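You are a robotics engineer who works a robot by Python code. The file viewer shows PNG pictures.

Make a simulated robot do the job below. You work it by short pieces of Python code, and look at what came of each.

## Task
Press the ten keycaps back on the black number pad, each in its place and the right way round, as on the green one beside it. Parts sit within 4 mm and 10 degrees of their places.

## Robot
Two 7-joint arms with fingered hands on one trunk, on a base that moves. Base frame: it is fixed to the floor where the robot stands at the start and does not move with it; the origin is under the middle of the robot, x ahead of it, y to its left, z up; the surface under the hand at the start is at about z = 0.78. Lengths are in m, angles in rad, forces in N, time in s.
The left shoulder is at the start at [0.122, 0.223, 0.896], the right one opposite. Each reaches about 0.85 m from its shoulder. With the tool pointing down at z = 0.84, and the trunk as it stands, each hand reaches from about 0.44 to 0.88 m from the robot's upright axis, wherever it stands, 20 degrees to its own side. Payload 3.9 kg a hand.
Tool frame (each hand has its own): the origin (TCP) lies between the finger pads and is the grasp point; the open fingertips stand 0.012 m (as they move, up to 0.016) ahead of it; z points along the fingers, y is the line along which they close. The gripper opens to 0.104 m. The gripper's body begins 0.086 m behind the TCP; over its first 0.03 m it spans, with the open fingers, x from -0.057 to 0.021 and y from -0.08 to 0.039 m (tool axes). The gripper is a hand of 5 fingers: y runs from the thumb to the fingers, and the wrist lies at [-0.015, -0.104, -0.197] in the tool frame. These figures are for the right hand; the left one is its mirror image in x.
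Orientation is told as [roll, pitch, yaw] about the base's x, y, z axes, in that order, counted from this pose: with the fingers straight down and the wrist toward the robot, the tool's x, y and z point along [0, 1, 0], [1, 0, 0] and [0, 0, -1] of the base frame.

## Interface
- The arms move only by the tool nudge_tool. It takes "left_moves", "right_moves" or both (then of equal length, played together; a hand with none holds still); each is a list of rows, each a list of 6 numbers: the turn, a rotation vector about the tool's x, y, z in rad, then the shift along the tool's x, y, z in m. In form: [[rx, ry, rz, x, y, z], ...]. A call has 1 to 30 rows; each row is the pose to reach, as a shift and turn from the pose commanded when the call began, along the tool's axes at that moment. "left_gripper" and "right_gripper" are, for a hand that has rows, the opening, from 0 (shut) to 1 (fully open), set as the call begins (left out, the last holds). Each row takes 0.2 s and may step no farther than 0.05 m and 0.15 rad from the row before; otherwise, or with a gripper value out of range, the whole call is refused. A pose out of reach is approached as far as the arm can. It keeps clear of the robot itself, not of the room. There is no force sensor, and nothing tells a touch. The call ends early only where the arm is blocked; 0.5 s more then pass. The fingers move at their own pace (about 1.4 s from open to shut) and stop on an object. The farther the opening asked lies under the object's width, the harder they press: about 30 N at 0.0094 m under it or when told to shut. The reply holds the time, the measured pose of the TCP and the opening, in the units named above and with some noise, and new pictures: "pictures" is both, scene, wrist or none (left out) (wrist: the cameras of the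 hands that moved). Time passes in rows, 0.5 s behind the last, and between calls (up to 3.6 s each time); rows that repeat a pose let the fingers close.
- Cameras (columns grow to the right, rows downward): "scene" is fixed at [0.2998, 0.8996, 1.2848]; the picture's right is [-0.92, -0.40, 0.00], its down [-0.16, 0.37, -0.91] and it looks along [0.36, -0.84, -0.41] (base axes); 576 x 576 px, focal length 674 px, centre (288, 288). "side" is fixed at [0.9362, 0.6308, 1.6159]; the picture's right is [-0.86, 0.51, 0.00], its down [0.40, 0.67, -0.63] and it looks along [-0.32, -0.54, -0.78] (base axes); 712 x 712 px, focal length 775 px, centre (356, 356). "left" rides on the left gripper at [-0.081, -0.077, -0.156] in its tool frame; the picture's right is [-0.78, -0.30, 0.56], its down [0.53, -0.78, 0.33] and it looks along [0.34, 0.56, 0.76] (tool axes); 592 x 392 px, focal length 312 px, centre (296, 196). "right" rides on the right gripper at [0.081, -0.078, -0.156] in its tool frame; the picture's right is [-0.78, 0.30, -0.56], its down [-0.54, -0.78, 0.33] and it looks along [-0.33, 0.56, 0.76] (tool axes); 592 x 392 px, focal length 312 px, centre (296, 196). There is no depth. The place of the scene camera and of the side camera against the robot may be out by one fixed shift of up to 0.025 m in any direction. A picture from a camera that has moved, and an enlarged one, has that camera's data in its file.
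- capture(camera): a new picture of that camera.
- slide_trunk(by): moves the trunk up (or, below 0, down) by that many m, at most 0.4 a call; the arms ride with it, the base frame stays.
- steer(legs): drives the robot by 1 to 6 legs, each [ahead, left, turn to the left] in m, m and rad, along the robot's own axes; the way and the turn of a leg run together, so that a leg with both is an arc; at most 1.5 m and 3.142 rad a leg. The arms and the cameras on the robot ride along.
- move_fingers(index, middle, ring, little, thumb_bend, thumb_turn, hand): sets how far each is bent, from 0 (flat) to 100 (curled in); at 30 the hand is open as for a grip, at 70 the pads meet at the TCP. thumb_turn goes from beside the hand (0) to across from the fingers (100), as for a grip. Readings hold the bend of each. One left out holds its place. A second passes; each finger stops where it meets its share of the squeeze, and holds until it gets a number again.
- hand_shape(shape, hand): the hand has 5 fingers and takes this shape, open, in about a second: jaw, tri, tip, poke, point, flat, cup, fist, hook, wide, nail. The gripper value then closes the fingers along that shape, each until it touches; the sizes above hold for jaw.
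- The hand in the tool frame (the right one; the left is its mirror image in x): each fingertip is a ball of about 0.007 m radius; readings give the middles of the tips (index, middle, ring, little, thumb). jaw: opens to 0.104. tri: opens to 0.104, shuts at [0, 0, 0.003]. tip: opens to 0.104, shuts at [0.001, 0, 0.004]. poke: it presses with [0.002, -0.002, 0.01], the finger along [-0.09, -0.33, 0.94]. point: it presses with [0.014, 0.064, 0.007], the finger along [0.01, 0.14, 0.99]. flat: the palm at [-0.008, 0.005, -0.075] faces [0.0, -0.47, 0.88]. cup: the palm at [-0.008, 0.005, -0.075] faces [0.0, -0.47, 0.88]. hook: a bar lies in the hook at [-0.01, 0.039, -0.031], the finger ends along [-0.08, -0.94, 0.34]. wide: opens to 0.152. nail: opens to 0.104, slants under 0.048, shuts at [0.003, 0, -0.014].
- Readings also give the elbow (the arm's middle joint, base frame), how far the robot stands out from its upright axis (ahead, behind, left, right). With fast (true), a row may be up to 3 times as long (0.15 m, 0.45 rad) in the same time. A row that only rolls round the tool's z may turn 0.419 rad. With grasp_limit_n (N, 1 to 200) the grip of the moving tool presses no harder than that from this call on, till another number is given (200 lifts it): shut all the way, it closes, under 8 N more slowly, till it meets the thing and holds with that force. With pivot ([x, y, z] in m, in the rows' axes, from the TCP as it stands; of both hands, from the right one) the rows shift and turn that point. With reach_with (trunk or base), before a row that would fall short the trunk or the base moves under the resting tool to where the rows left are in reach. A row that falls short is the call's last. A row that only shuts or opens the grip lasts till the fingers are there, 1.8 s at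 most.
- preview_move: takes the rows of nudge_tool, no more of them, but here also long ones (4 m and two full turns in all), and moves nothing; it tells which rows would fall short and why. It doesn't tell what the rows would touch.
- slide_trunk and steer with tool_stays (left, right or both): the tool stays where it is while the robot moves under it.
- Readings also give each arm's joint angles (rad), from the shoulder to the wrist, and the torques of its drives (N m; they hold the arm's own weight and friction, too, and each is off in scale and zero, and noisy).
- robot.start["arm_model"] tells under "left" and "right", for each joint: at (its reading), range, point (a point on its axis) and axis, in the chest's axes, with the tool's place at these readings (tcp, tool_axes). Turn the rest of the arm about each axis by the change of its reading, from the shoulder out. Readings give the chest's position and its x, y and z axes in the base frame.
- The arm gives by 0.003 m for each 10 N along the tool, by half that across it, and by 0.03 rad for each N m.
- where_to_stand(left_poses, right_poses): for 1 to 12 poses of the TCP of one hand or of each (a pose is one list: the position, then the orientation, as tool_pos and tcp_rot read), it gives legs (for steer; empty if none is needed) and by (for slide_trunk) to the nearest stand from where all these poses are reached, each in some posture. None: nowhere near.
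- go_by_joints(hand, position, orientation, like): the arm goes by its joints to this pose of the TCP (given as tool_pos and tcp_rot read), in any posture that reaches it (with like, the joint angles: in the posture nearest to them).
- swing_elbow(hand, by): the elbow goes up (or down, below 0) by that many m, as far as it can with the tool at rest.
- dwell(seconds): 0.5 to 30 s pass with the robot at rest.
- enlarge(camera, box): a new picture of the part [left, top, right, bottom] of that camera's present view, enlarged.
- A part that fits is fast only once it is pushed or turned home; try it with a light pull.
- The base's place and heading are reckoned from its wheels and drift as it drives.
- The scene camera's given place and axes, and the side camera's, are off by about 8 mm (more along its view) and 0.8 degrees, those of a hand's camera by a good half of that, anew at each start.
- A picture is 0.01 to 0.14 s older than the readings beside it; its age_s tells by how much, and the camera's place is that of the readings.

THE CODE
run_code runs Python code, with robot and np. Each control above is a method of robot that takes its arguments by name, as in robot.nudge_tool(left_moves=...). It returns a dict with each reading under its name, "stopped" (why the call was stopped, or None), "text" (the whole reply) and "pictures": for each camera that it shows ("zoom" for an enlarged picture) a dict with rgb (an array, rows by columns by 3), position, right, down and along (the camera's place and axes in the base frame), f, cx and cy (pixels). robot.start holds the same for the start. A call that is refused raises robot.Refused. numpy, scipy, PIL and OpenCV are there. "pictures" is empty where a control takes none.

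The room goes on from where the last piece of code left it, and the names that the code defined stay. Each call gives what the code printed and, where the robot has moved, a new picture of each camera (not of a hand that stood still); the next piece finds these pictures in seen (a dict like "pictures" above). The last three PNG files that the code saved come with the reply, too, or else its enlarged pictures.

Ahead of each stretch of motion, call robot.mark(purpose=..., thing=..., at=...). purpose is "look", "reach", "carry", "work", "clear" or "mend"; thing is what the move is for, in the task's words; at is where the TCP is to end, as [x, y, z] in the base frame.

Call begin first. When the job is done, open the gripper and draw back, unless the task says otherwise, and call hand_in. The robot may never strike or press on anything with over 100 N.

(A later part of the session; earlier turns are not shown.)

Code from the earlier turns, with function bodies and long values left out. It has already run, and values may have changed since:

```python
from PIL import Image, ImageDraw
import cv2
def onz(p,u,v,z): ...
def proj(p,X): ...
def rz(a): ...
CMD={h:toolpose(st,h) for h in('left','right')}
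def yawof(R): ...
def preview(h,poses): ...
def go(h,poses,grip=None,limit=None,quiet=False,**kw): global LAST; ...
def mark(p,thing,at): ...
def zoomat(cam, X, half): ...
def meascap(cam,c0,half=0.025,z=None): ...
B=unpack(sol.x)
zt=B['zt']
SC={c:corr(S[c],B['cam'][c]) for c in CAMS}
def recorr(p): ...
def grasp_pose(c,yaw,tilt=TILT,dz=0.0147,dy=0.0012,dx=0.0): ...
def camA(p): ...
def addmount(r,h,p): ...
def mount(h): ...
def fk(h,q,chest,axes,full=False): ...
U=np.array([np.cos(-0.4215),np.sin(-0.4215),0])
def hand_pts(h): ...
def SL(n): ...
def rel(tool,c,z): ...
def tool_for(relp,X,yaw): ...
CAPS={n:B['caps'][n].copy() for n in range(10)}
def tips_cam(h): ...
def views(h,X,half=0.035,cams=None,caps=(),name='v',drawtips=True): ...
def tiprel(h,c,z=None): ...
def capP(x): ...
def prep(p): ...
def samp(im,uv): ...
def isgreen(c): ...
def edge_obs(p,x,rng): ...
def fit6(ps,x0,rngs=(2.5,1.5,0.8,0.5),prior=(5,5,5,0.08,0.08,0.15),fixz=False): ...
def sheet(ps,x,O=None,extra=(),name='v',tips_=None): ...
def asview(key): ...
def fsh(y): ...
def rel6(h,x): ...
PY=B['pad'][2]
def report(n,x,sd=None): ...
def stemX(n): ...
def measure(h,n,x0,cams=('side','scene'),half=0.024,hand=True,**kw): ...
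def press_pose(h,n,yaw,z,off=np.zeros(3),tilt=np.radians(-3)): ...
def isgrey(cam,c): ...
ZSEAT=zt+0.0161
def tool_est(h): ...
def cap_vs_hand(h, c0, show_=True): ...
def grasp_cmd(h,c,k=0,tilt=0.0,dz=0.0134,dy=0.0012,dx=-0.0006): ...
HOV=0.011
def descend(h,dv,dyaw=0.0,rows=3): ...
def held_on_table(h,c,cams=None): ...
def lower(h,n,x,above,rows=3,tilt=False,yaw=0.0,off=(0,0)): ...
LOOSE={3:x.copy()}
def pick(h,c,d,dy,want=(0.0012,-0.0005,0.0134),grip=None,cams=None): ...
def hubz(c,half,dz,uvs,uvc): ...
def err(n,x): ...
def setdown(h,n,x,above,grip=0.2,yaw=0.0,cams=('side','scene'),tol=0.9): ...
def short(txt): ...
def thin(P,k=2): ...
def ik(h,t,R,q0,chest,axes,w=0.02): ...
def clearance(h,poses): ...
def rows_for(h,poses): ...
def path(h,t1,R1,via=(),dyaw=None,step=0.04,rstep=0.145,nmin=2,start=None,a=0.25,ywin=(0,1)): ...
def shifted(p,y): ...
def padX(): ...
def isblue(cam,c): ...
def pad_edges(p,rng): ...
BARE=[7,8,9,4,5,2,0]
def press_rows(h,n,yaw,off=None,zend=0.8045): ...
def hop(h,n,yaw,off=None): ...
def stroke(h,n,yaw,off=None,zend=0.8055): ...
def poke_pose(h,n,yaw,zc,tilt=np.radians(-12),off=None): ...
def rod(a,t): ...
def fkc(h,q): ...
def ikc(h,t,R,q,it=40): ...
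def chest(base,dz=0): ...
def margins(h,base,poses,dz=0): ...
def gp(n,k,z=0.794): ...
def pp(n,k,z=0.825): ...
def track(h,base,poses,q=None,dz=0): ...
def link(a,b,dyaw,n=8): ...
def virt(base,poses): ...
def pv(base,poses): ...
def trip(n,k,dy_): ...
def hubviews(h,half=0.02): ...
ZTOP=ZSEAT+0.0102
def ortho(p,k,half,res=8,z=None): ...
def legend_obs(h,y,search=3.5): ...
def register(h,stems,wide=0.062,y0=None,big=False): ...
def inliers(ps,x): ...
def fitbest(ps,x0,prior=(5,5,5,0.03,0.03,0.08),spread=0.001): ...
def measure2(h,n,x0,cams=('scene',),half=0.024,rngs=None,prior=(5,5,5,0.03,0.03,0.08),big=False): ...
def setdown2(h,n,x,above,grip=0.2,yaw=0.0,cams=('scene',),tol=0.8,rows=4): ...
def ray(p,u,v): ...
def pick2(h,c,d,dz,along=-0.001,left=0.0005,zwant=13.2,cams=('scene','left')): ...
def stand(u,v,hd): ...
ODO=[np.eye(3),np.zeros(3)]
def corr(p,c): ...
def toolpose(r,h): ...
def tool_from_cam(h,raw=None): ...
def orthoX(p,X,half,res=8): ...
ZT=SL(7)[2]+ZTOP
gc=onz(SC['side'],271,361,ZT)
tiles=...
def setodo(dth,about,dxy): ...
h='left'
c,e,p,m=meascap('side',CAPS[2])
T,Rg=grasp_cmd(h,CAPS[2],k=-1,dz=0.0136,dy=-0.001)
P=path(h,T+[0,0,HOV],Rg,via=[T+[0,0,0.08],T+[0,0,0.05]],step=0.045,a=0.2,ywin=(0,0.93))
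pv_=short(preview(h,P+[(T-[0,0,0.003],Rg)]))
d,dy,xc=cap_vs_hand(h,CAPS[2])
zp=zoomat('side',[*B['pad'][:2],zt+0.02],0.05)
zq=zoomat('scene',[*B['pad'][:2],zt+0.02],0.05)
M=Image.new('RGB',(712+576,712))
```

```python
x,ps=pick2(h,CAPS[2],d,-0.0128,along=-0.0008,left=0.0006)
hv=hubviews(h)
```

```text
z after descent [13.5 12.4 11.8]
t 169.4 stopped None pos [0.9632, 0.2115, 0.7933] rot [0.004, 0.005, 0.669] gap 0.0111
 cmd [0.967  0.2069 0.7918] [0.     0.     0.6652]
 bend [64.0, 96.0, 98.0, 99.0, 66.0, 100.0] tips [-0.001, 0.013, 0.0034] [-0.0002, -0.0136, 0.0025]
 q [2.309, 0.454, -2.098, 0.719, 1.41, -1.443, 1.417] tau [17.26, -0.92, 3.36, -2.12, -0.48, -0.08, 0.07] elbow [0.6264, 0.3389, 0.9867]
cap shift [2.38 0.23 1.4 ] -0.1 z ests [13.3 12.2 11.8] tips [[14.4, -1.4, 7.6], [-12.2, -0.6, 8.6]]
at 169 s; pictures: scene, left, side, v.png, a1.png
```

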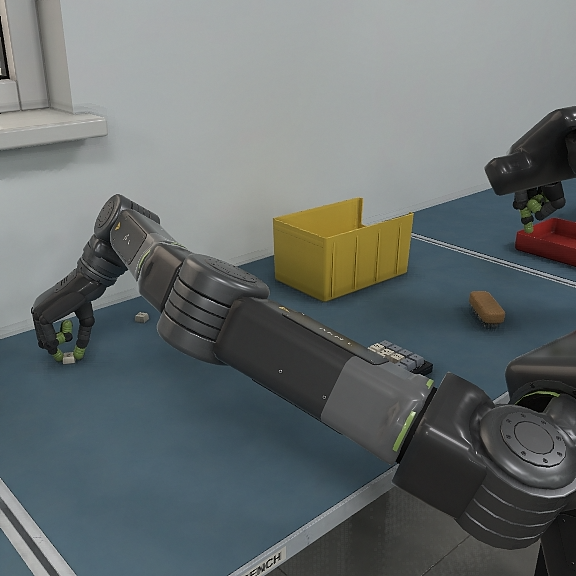

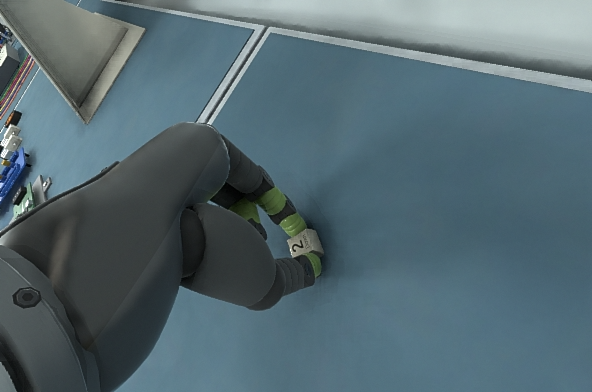

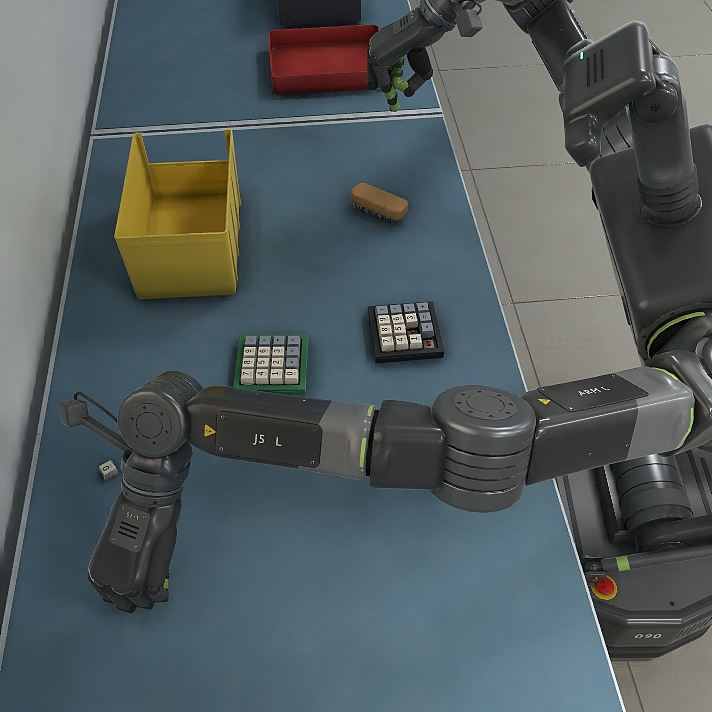

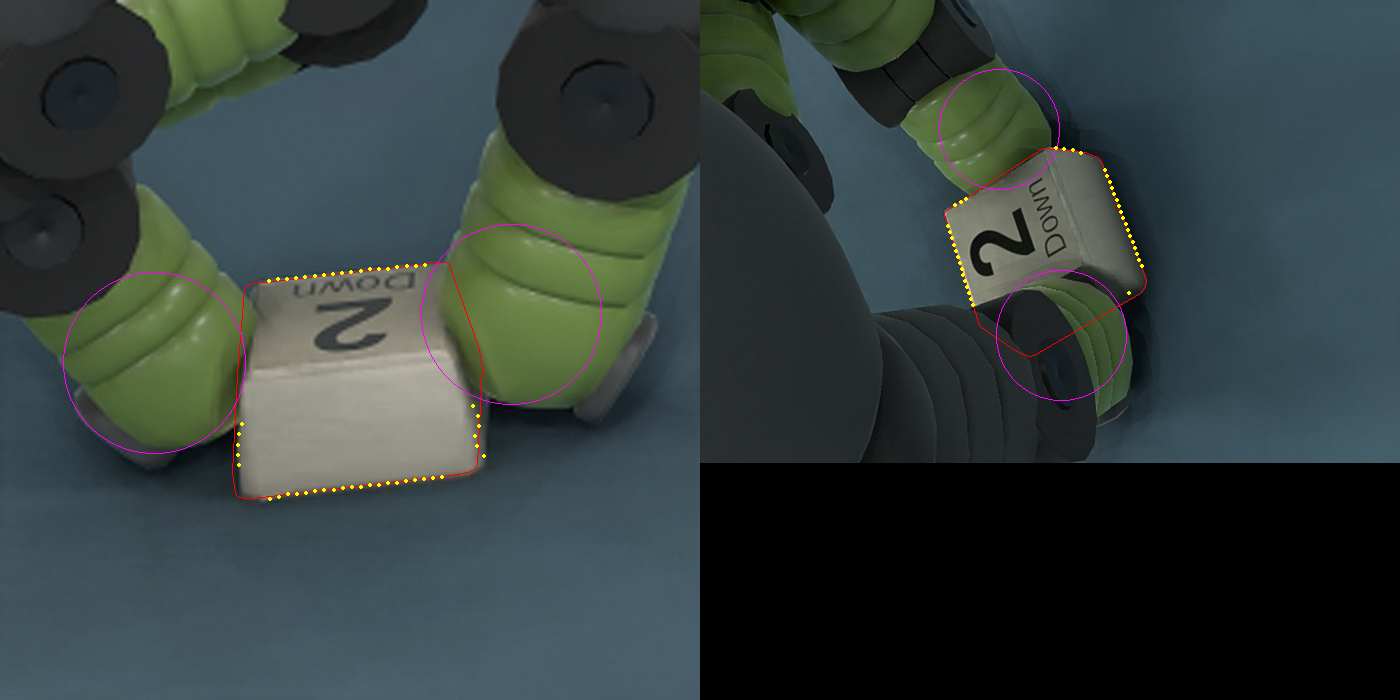

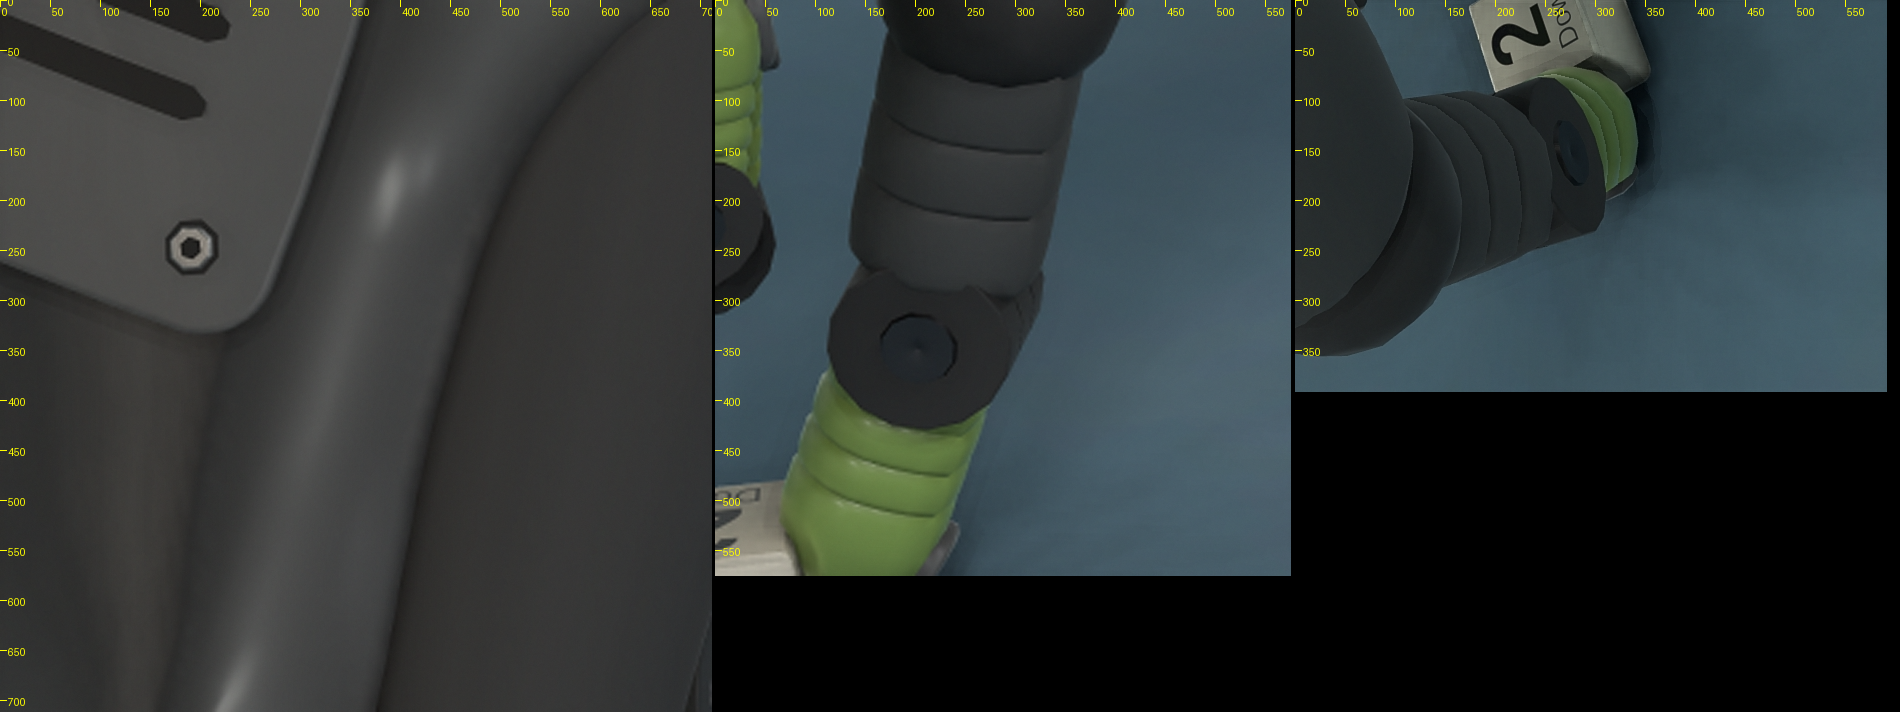

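```python
pa,pb,pc=hv; c2=CAPS[2]; ty=c2[2]-np.pi/2
pz=zoomat('scene',[c2[0],c2[1],zt+0.008],0.026)
xs,sd,O=fit6([pz],[c2[0],c2[1],zt,0,0,c2[2]],rngs=(3,2,1,0.6),prior=(4,4,0.02,0.001,0.001,0.1))
print('cap by scene',((xs[:3]-[c2[0],c2[1],zt])@rz(ty)*1000).round(1))
o,dd=ray(pb,204,348); o=(o-np.r_[xs[:2],zt])@rz(ty); dd=dd@rz(ty)
for l in(7,8,9): print(l,((o+dd*(l/1000-o[1])/dd[1])*1000).round(1))
n=2
xg=xs.copy(); xg[2]=zt; xg[3:5]=0
REL=rel6(h,xg); print('rel',(REL[0]*1000).round(1))
T,Rp=tool_for(REL,SL(n)+[0,0,ZSEAT+0.018],PY)
t0=CMD[h][0]
P=path(h,T,Rp,via=[t0+[0,0,0.04],t0+[0,0,0.075],T+[0,0,0.035],T+[0,0,0.025]],step=0.04,a=0.14,ywin=(0.04,0.97),dyaw=np.radians(-152))
for t,R in P: print(t.round(4),round(np.degrees(yawof(R)),1))
print(preview(h,P+[(T-[0,0,0.01],Rp)])[:600],clearance(h,P))
```

```text
cap by scene [-0.1 -0.2  0. ]
7 [-21.8   7.   29.9]
8 [-21.9   8.   30.4]
9 [-22.   9.  31.]
rel [ 0.6 -2.4 11.8]
[0.967  0.2069 0.7944] 38.1
[0.9664 0.2067 0.8022] 36.5
[0.9611 0.2049 0.8138] 32.1
[0.9471 0.2003 0.8244] 25.0
[0.9263 0.1933 0.8325] 16.7
[0.9    0.1846 0.8388] 8.4
[0.8719 0.1753 0.8435] 0.1
[0.8436 0.1659 0.8469] -8.2
[0.8153 0.1565 0.8494] -16.5
[0.787  0.1471 0.8513] -24.8
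[0.7586 0.1377 0.8527] -33.1
[0.7302 0.1282 0.8536] -41.4
[0.7017 0.1188 0.8541] -49.6
[0.6733 0.1094 0.8542] -57.9
[0.6449 0.0999 0.8538] -66.2
[0.6165 0.0905 0.853 ] -74.5
[0.5881 0.0811 0.8515] -82.8
[0.5611 0.0721 0.8492] -91.1
[0.5391 0.0648 0.8461] -99.4
[0.5223 0.0592 0.8419] -107.0
[0.5116 0.0557 0.8357] -112.1
[0.509  0.0548 0.8285] -114.3
[0.509  0.0548 0.8259] -114.4
every row is in reach
left fingertips at the last pose, as now bent (base frame): [[0.501, 0.046, 0.814], [0.515, 0.057, 0.87], [0.533, 0.054, 0.877], [0.543, 0.05, 0.883], [0.513, 0.07, 0.815]] {'bin': np.float64(0.171), 'brush': np.float64(0.191)}
at 169 s; pictures: scene, side, 1160_zoom.png
```

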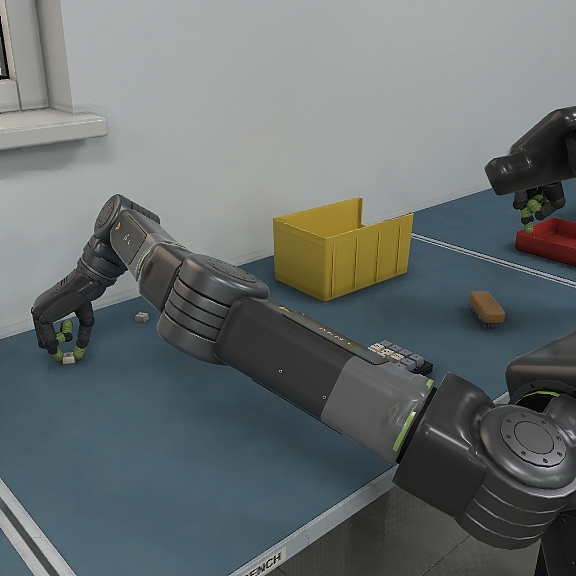

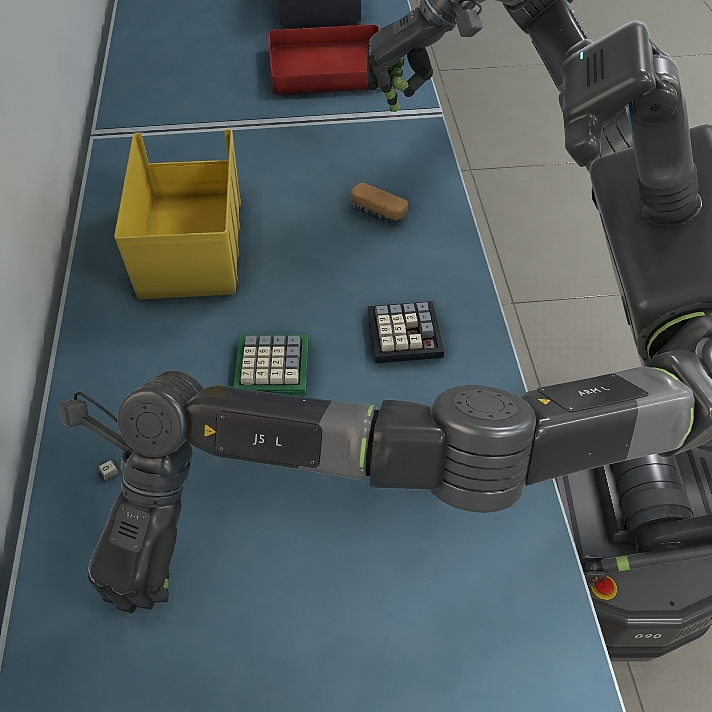

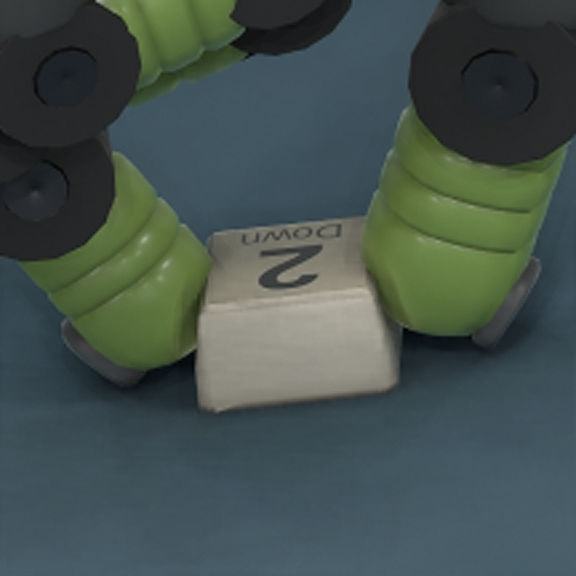

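```python
T=np.r_[SL(2)[:2]+[0.0031,0.0006],ZSEAT+0.0290]; print(SL(2),T)
P=path(h,T,Rp,via=[t0+[0,0,0.04],t0+[0,0,0.075],T+[0,0,0.035],T+[0,0,0.025]],step=0.04,a=0.14,ywin=(0.04,0.97),dyaw=np.radians(-152))
assert 'every row' in short(preview(h,P))
mark('carry','keycap 2',T)
go(h,P)
X=SL(2)+[0,0,ZSEAT+0.015]
ps=[zoomat(cam,X,0.035) for cam in('side','scene','left')]
sheet(ps,np.r_[SL(2)[:2],ZSEAT+0.018,0,0,PY],extra=[stemX(2)])
```

```text
[0.5105 0.0568 0.    ] [0.5136 0.0574 0.8251]
t 174.6 stopped None pos [0.5105, 0.0599, 0.8269] rot [-0.004, -0.002, -1.994] gap 0.0111
 cmd [0.5136 0.0574 0.8251] [ 0.      0.     -1.9973]
 bend [65.0, 97.0, 98.0, 100.0, 66.0, 100.0] tips [-0.001, 0.013, 0.0034] [-0.0002, -0.0136, 0.0025]
 q [2.429, 0.773, -1.656, 2.058, 2.1, -0.99, -0.23] tau [10.92, 0.21, 6.05, -2.99, 0.06, 0.61, 0.1] elbow [0.6178, 0.4512, 1.0011]
at 175 s; pictures: scene, left, side, v.png
```

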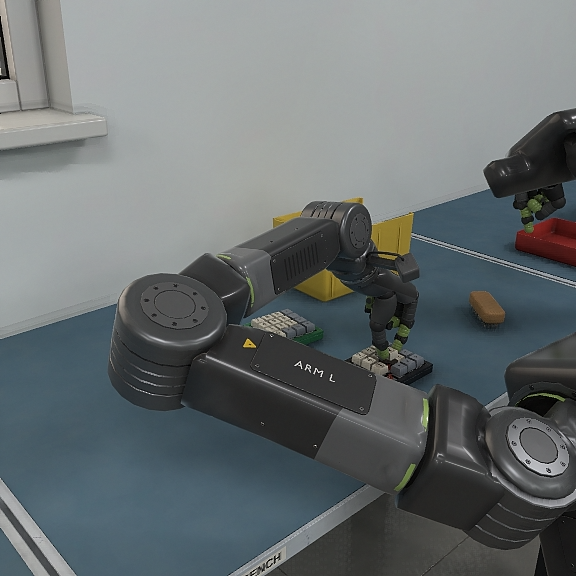

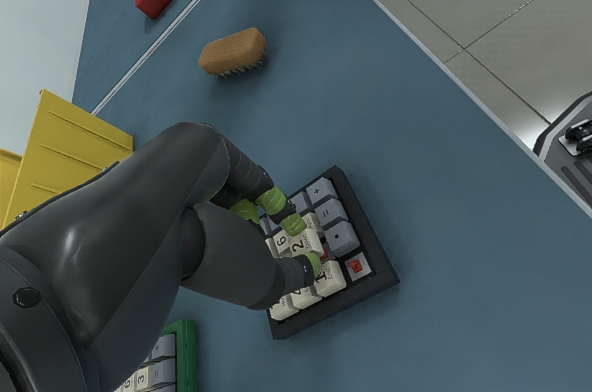

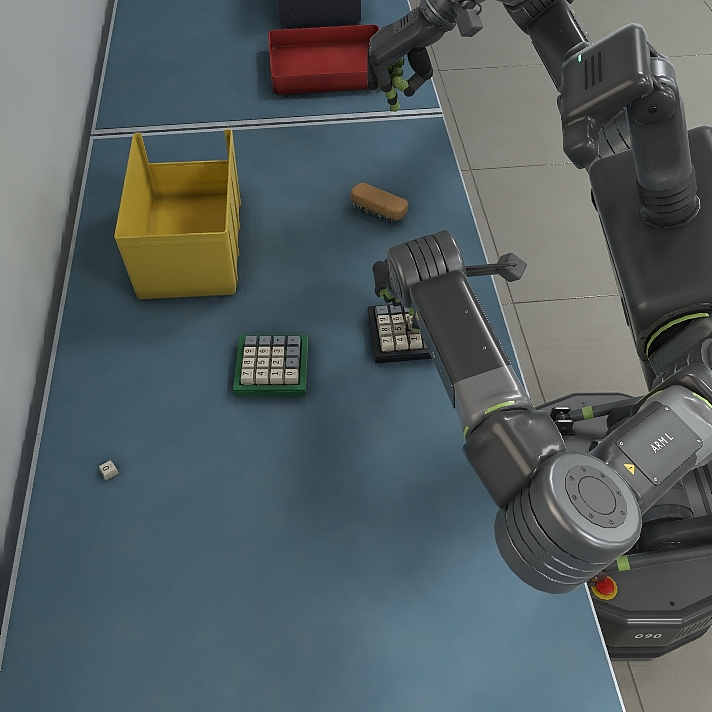

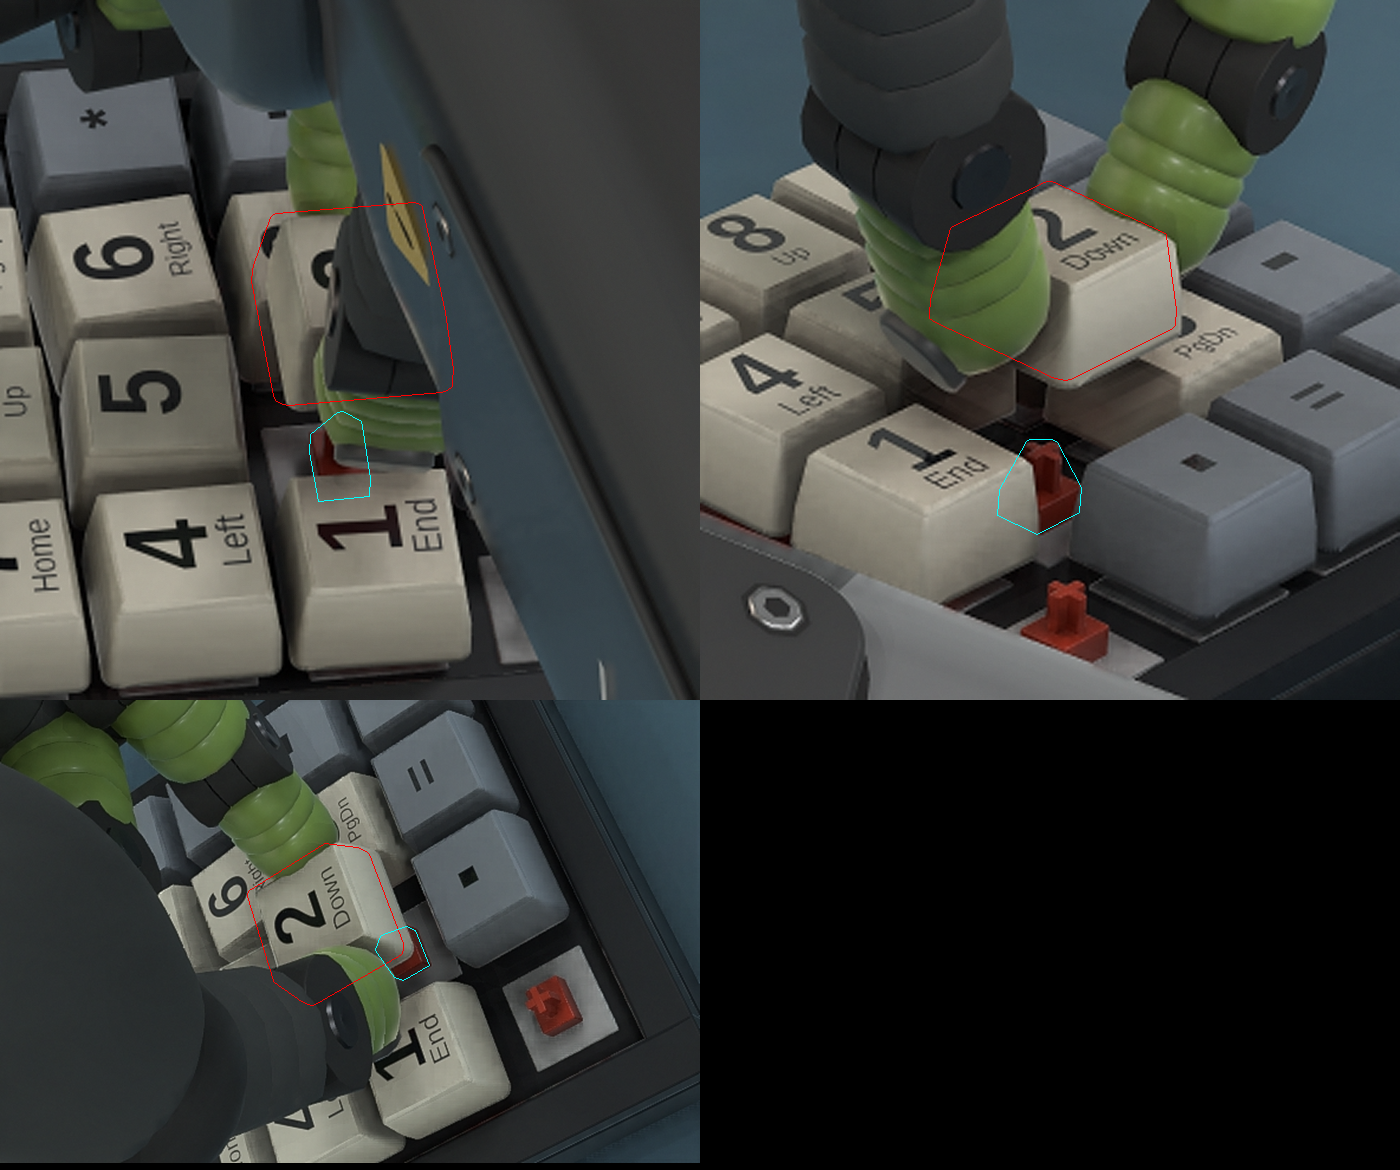

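```python
x0=np.r_[SL(2)+[0,0,ZSEAT+0.0178]+rz(PY)@[-0.001,0,0],0,0,PY]
x,ps=measure2(h,n,x0,cams=('scene',),rngs=(2.1,1.2,0.8,0.5))
x_,ps=measure2(h,n,x0,cams=('scene','side'),rngs=(2.1,1.2,0.8,0.5))
```

```text
register left legends [6, 1, '+', '=', '.'] stems [0] edges 22 [ 0.05 -0.34 -0.12] [ 1.4 -2.2 -4.5] legend rms 0.05
cap 2: up -1.40 left 0.63 above seat 18.09 tilt [-1.7 -0.8] yaw -1.8 [0.16 0.28 0.23 1.27 1.42 1.21]
register left legends [6, 1, '+', '=', '.'] stems [0] edges 22 [ 0.08 -0.34 -0.14] [ 1.3 -2.1 -4.6] legend rms 0.05
cap 2: up -1.25 left 0.56 above seat 17.88 tilt [-1.  -0.7] yaw -1.3 [0.16 0.26 0.2  1.46 1.45 1.  ]
at 175 s; pictures: v.png
```

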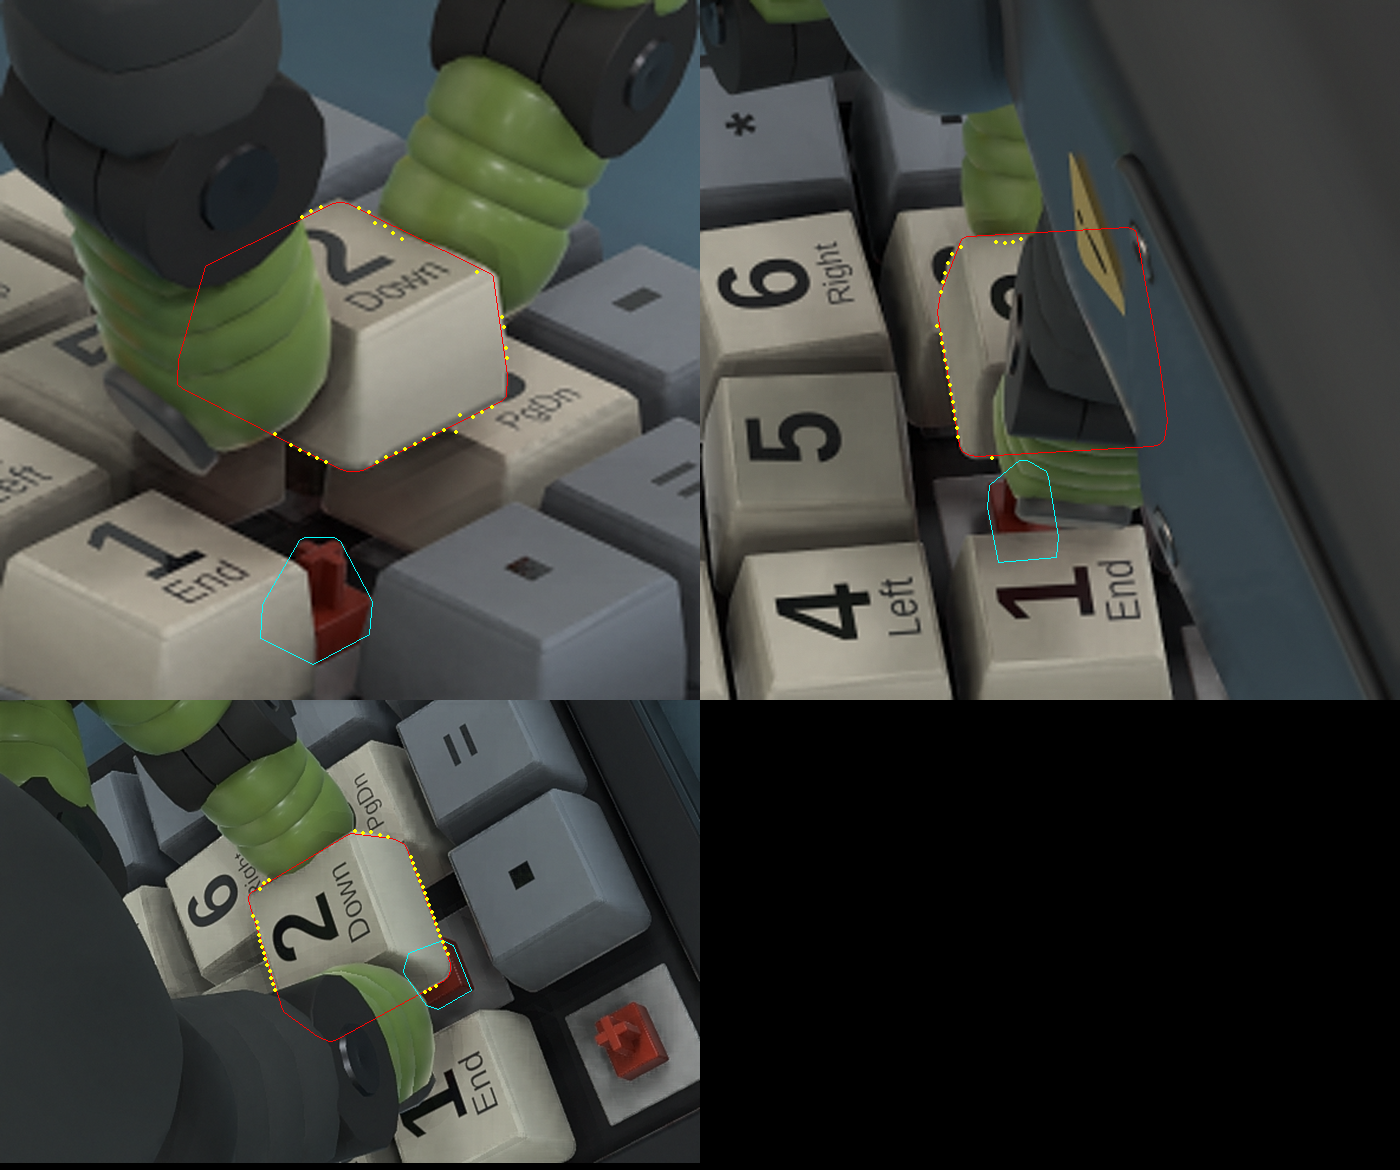

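```python
xm=(x+x_)/2
P=lower(h,n,xm,0.0088,rows=4,yaw=np.radians(-0.4))
mark('carry','keycap 2',P[-1][0])
go(h,P,quiet=True)
x,ps=measure2(h,n,[*SL(n)[:2],ZSEAT+0.0088,0,0,PY],cams=('scene','side'))
```

```text
register left legends [6, '+', '=', '.'] stems [0] edges 20 [-0.26 -0.24  0.07] [ 1.4 -0.8 -4.6] legend rms 0.05
cap 2: up 0.05 left -0.42 above seat 8.56 tilt [-0.3  1.2] yaw -0.3 [0.16 0.21 0.21 1.15 1.79 0.89]
at 176 s; pictures: scene, left, side, v.png
```

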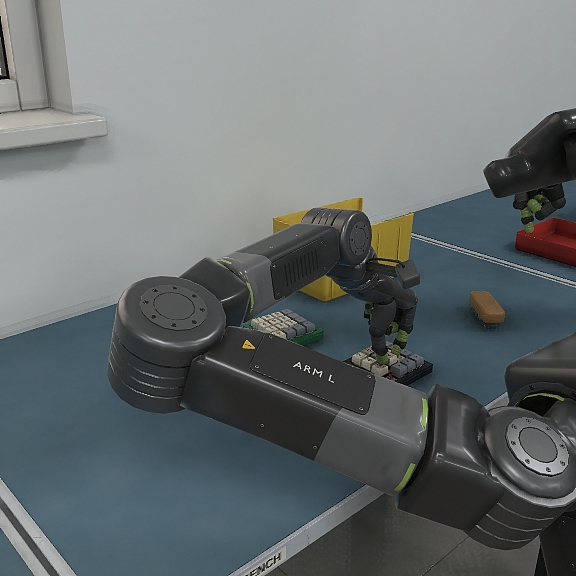

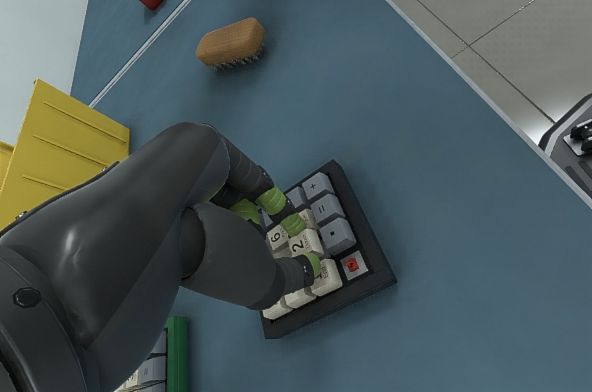

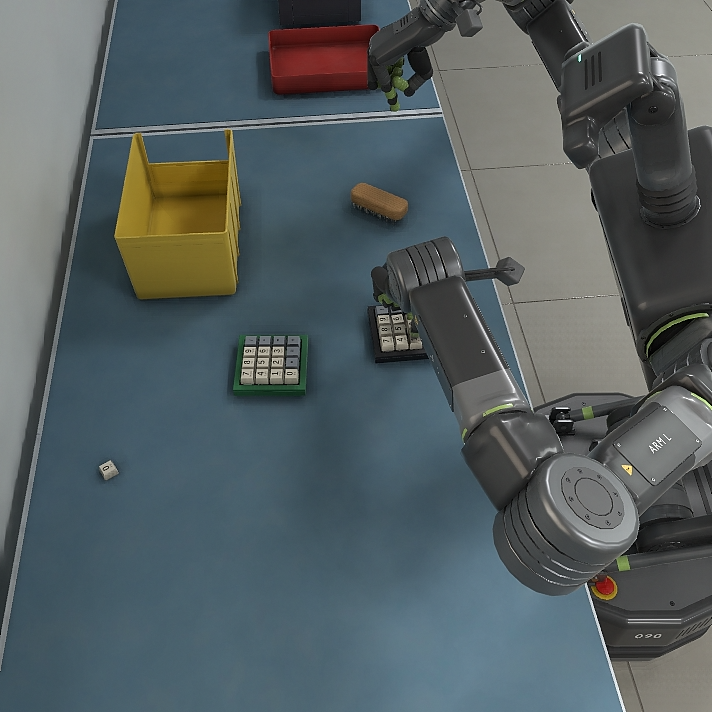

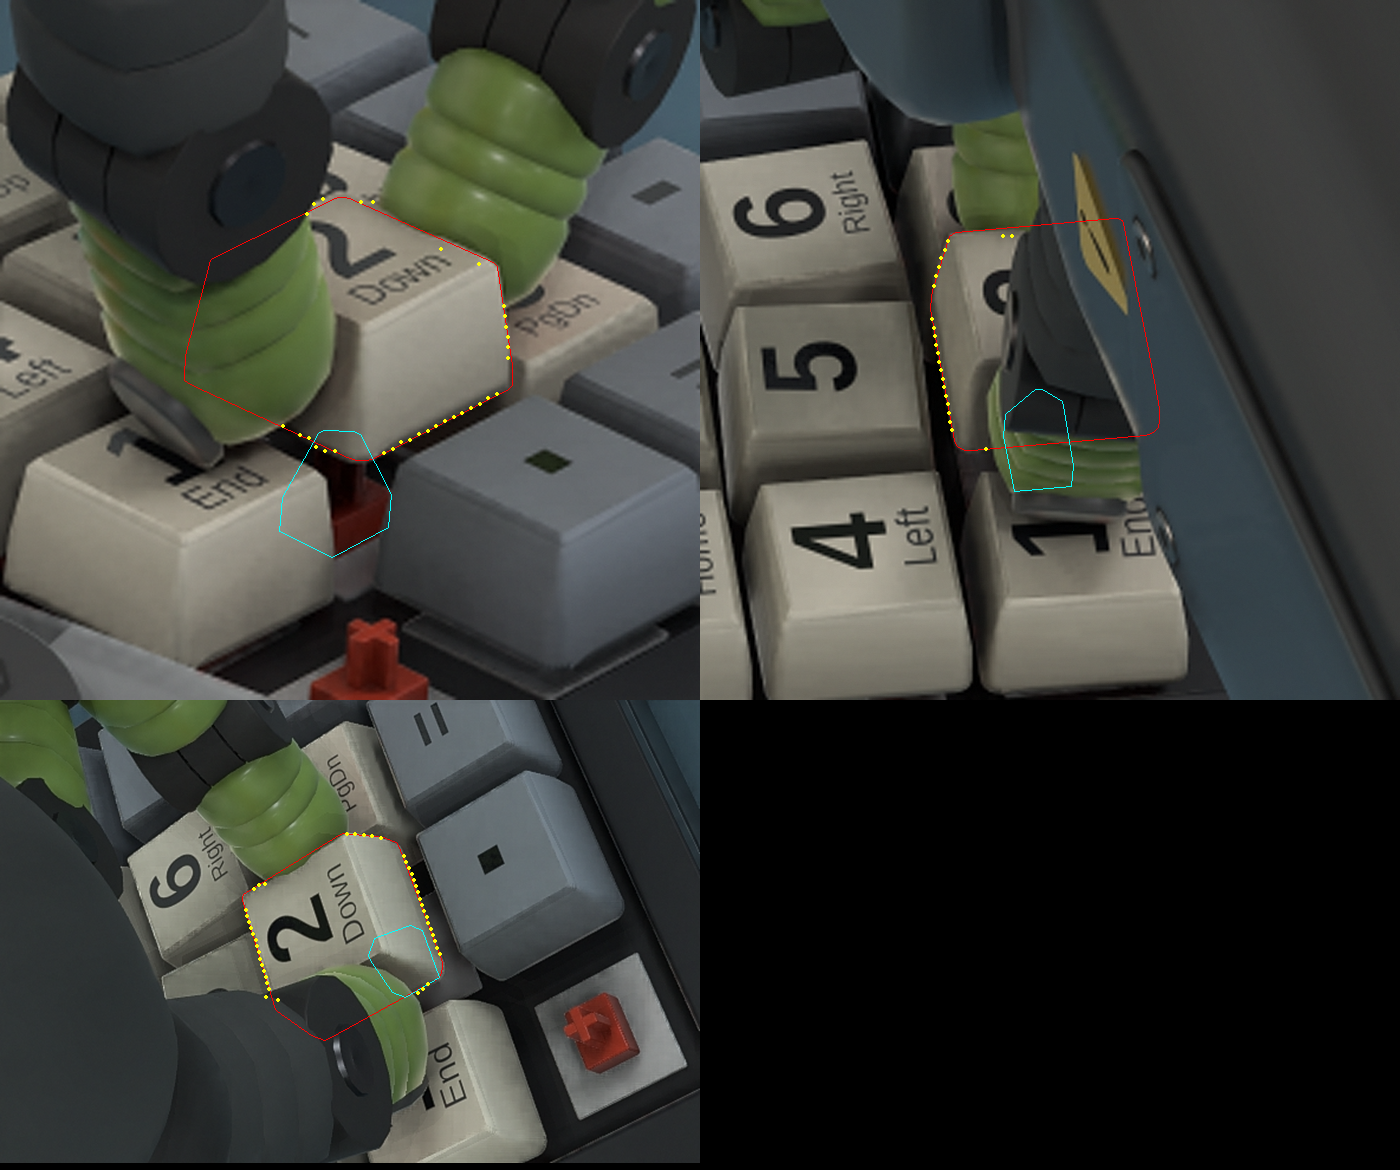

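```python
mark('clear','keycap 2',CMD[h][0])
go(h,[CMD[h]],grip=0.2,quiet=True)
x,ps=measure2(h,n,[*SL(n)[:2],ZSEAT+0.0012,0,0,PY],cams=('scene','side'))
```

```text
register left legends [6, '+', '=', '.'] stems [0] edges 19 [-0.24 -1.34  1.24] [ 0.7 -0.5 -3.8] legend rms 0.07
cap 2: up -0.76 left 0.43 above seat 1.63 tilt [2.4 1. ] yaw -0.3 [0.12 0.21 0.17 1.43 1.26 1.02]
at 178 s; pictures: scene, left, side, v.png
```

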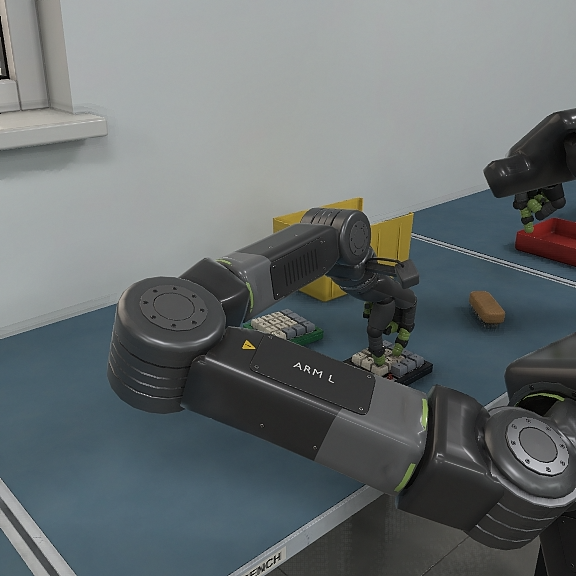

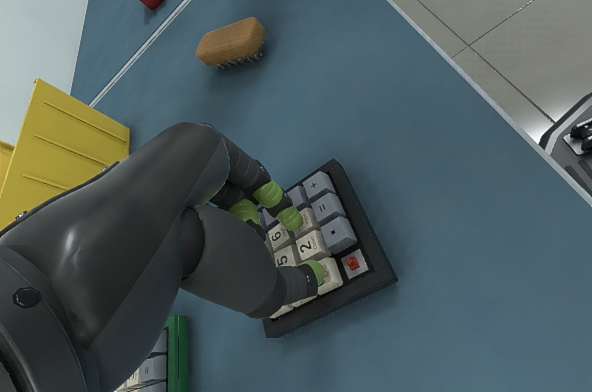

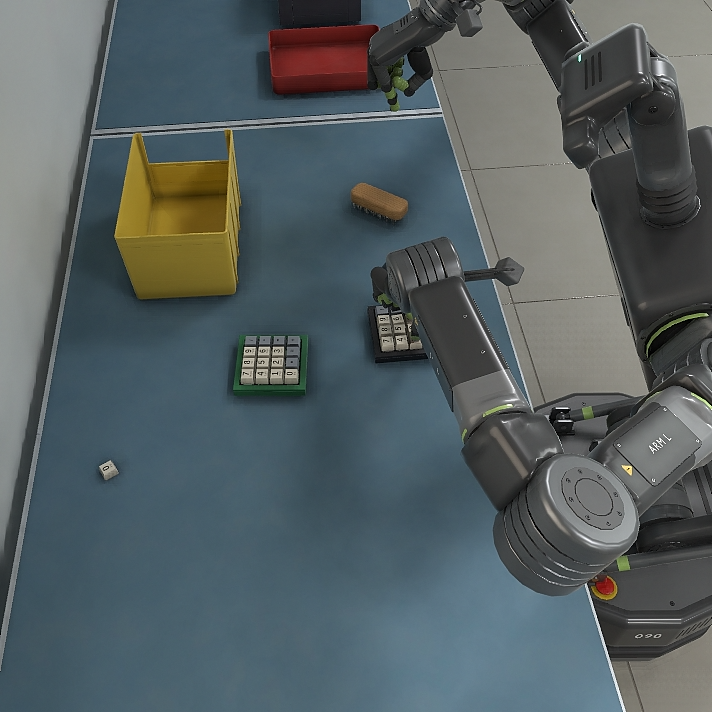

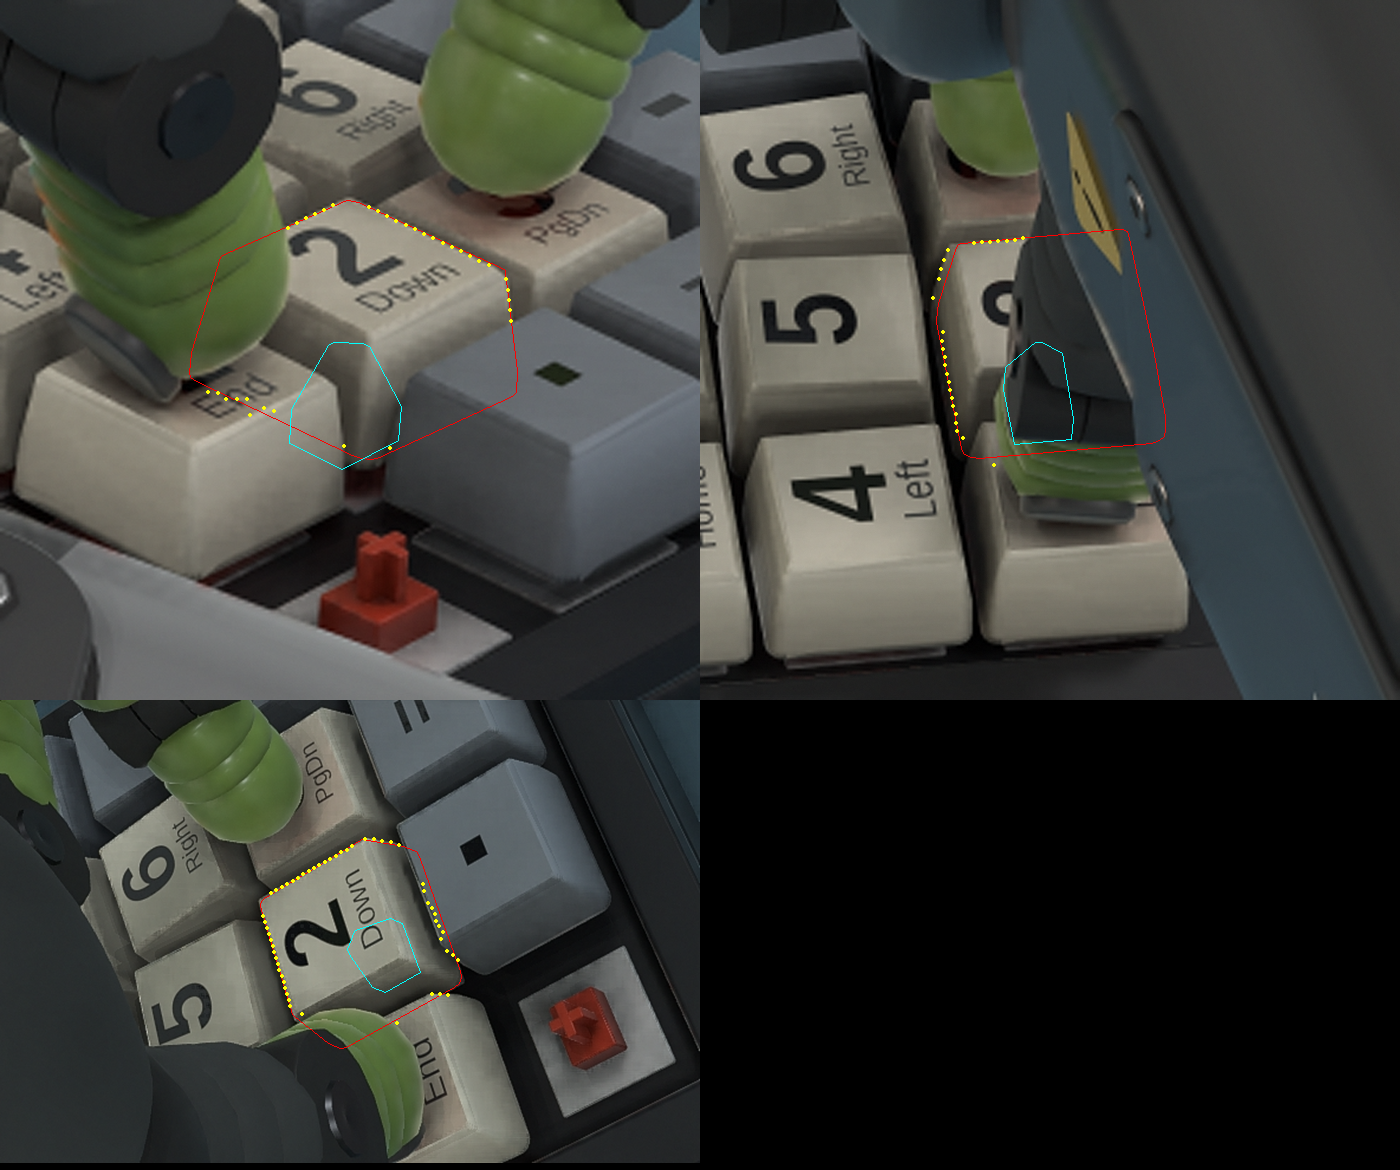

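```python
LOOSE[2]=x.copy(); BARE.remove(2)
n=0
c,e,p,m=meascap('side',CAPS[0]); print(c,e,CAPS[0]); Image.fromarray(p['rgb']).save('a2.png')
T,Rg=grasp_cmd(h,CAPS[0],k=0,dz=0.0136,dy=-0.001); T=T+[0.0025,-0.001,0]
t0=CMD[h][0]
P=path(h,T+[0,0,HOV],Rg,via=[t0+[0,0,0.035],t0+[0,0,0.06],T+[0,0,0.08],T+[0,0,0.05]],step=0.045,a=0.15,ywin=(0.06,0.95),dyaw=np.radians(119))
for t,R in P: print(t.round(4),round(np.degrees(yawof(R)),1))
pv_=short(preview(h,P+[(T+[0.003,0,-0.003],Rg)])); print(pv_,clearance(h,P))
if 'every row' in pv_:
    mark('reach','keycap 0',T)
    go(h,P,grip=0.25)
    d,dy,xc=cap_vs_hand(h,CAPS[0])
    zp=zoomat('side',[*B['pad'][:2],zt+0.02],0.05); zq=zoomat('scene',[*B['pad'][:2],zt+0.02],0.05)
    M=Image.new('RGB',(712+576,712)); M.paste(Image.fromarray(zp['rgb']),(0,0)); M.paste(Image.fromarray(zq['rgb']),(712,0)); M.save('a1.png')
```

```text
[0.9452 0.0439 0.0707] 0.1401762347007744 [0.9453 0.0439 0.0752]
[0.5146 0.0564 0.8194] -113.3
[0.5168 0.0563 0.8296] -112.1
[0.5294 0.0559 0.8413] -107.8
[0.5525 0.0552 0.8495] -100.3
[0.5833 0.0543 0.8552] -92.1
[0.6163 0.0533 0.8588] -83.9
[0.6496 0.0523 0.8609] -75.8
[0.6828 0.0513 0.862 ] -67.6
[0.7161 0.0503 0.8623] -59.4
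[0.7494 0.0493 0.8617] -51.2
[0.7826 0.0483 0.8604] -43.0
[0.8158 0.0473 0.8582] -34.8
[0.8489 0.0463 0.8548] -26.6
[0.8818 0.0454 0.8497] -18.5
[0.9122 0.0444 0.8422] -10.3
[0.9344 0.0438 0.8319] -2.5
[0.9452 0.0435 0.8185] 2.5
[0.9467 0.0434 0.8081] 4.3
[0.9467 0.0434 0.8046] 4.3
every row is in reach {'bin': np.float64(0.132), 'brush': np.float64(0.193)}
t 182.7 stopped None pos [0.9445, 0.047, 0.8064] rot [0.003, 0.002, 0.079] gap 0.0263
 cmd [0.9467 0.0434 0.8046] [0.     0.     0.0752]
 bend [59.0, 93.0, 95.0, 96.0, 60.0, 100.0] tips [0.0001, 0.0208, 0.0048] [0.0002, -0.0216, 0.003]
 q [2.26, 0.183, -2.049, 0.49, 1.567, -1.211, 0.932] tau [20.11, 0.87, 2.06, -3.07, -0.7, 0.39, 0.12] elbow [0.6089, 0.2562, 0.9812]
TCP from cap (along, left, up) mm [-1.9   4.3  25.57] cap yaw - tool yaw -0.7 z ests [26.4 25.7 24.6] cap [0.9452 0.0421 0.0649] 38
at 183 s; pictures: scene, left, side, a2.png, v.png, a1.png
```

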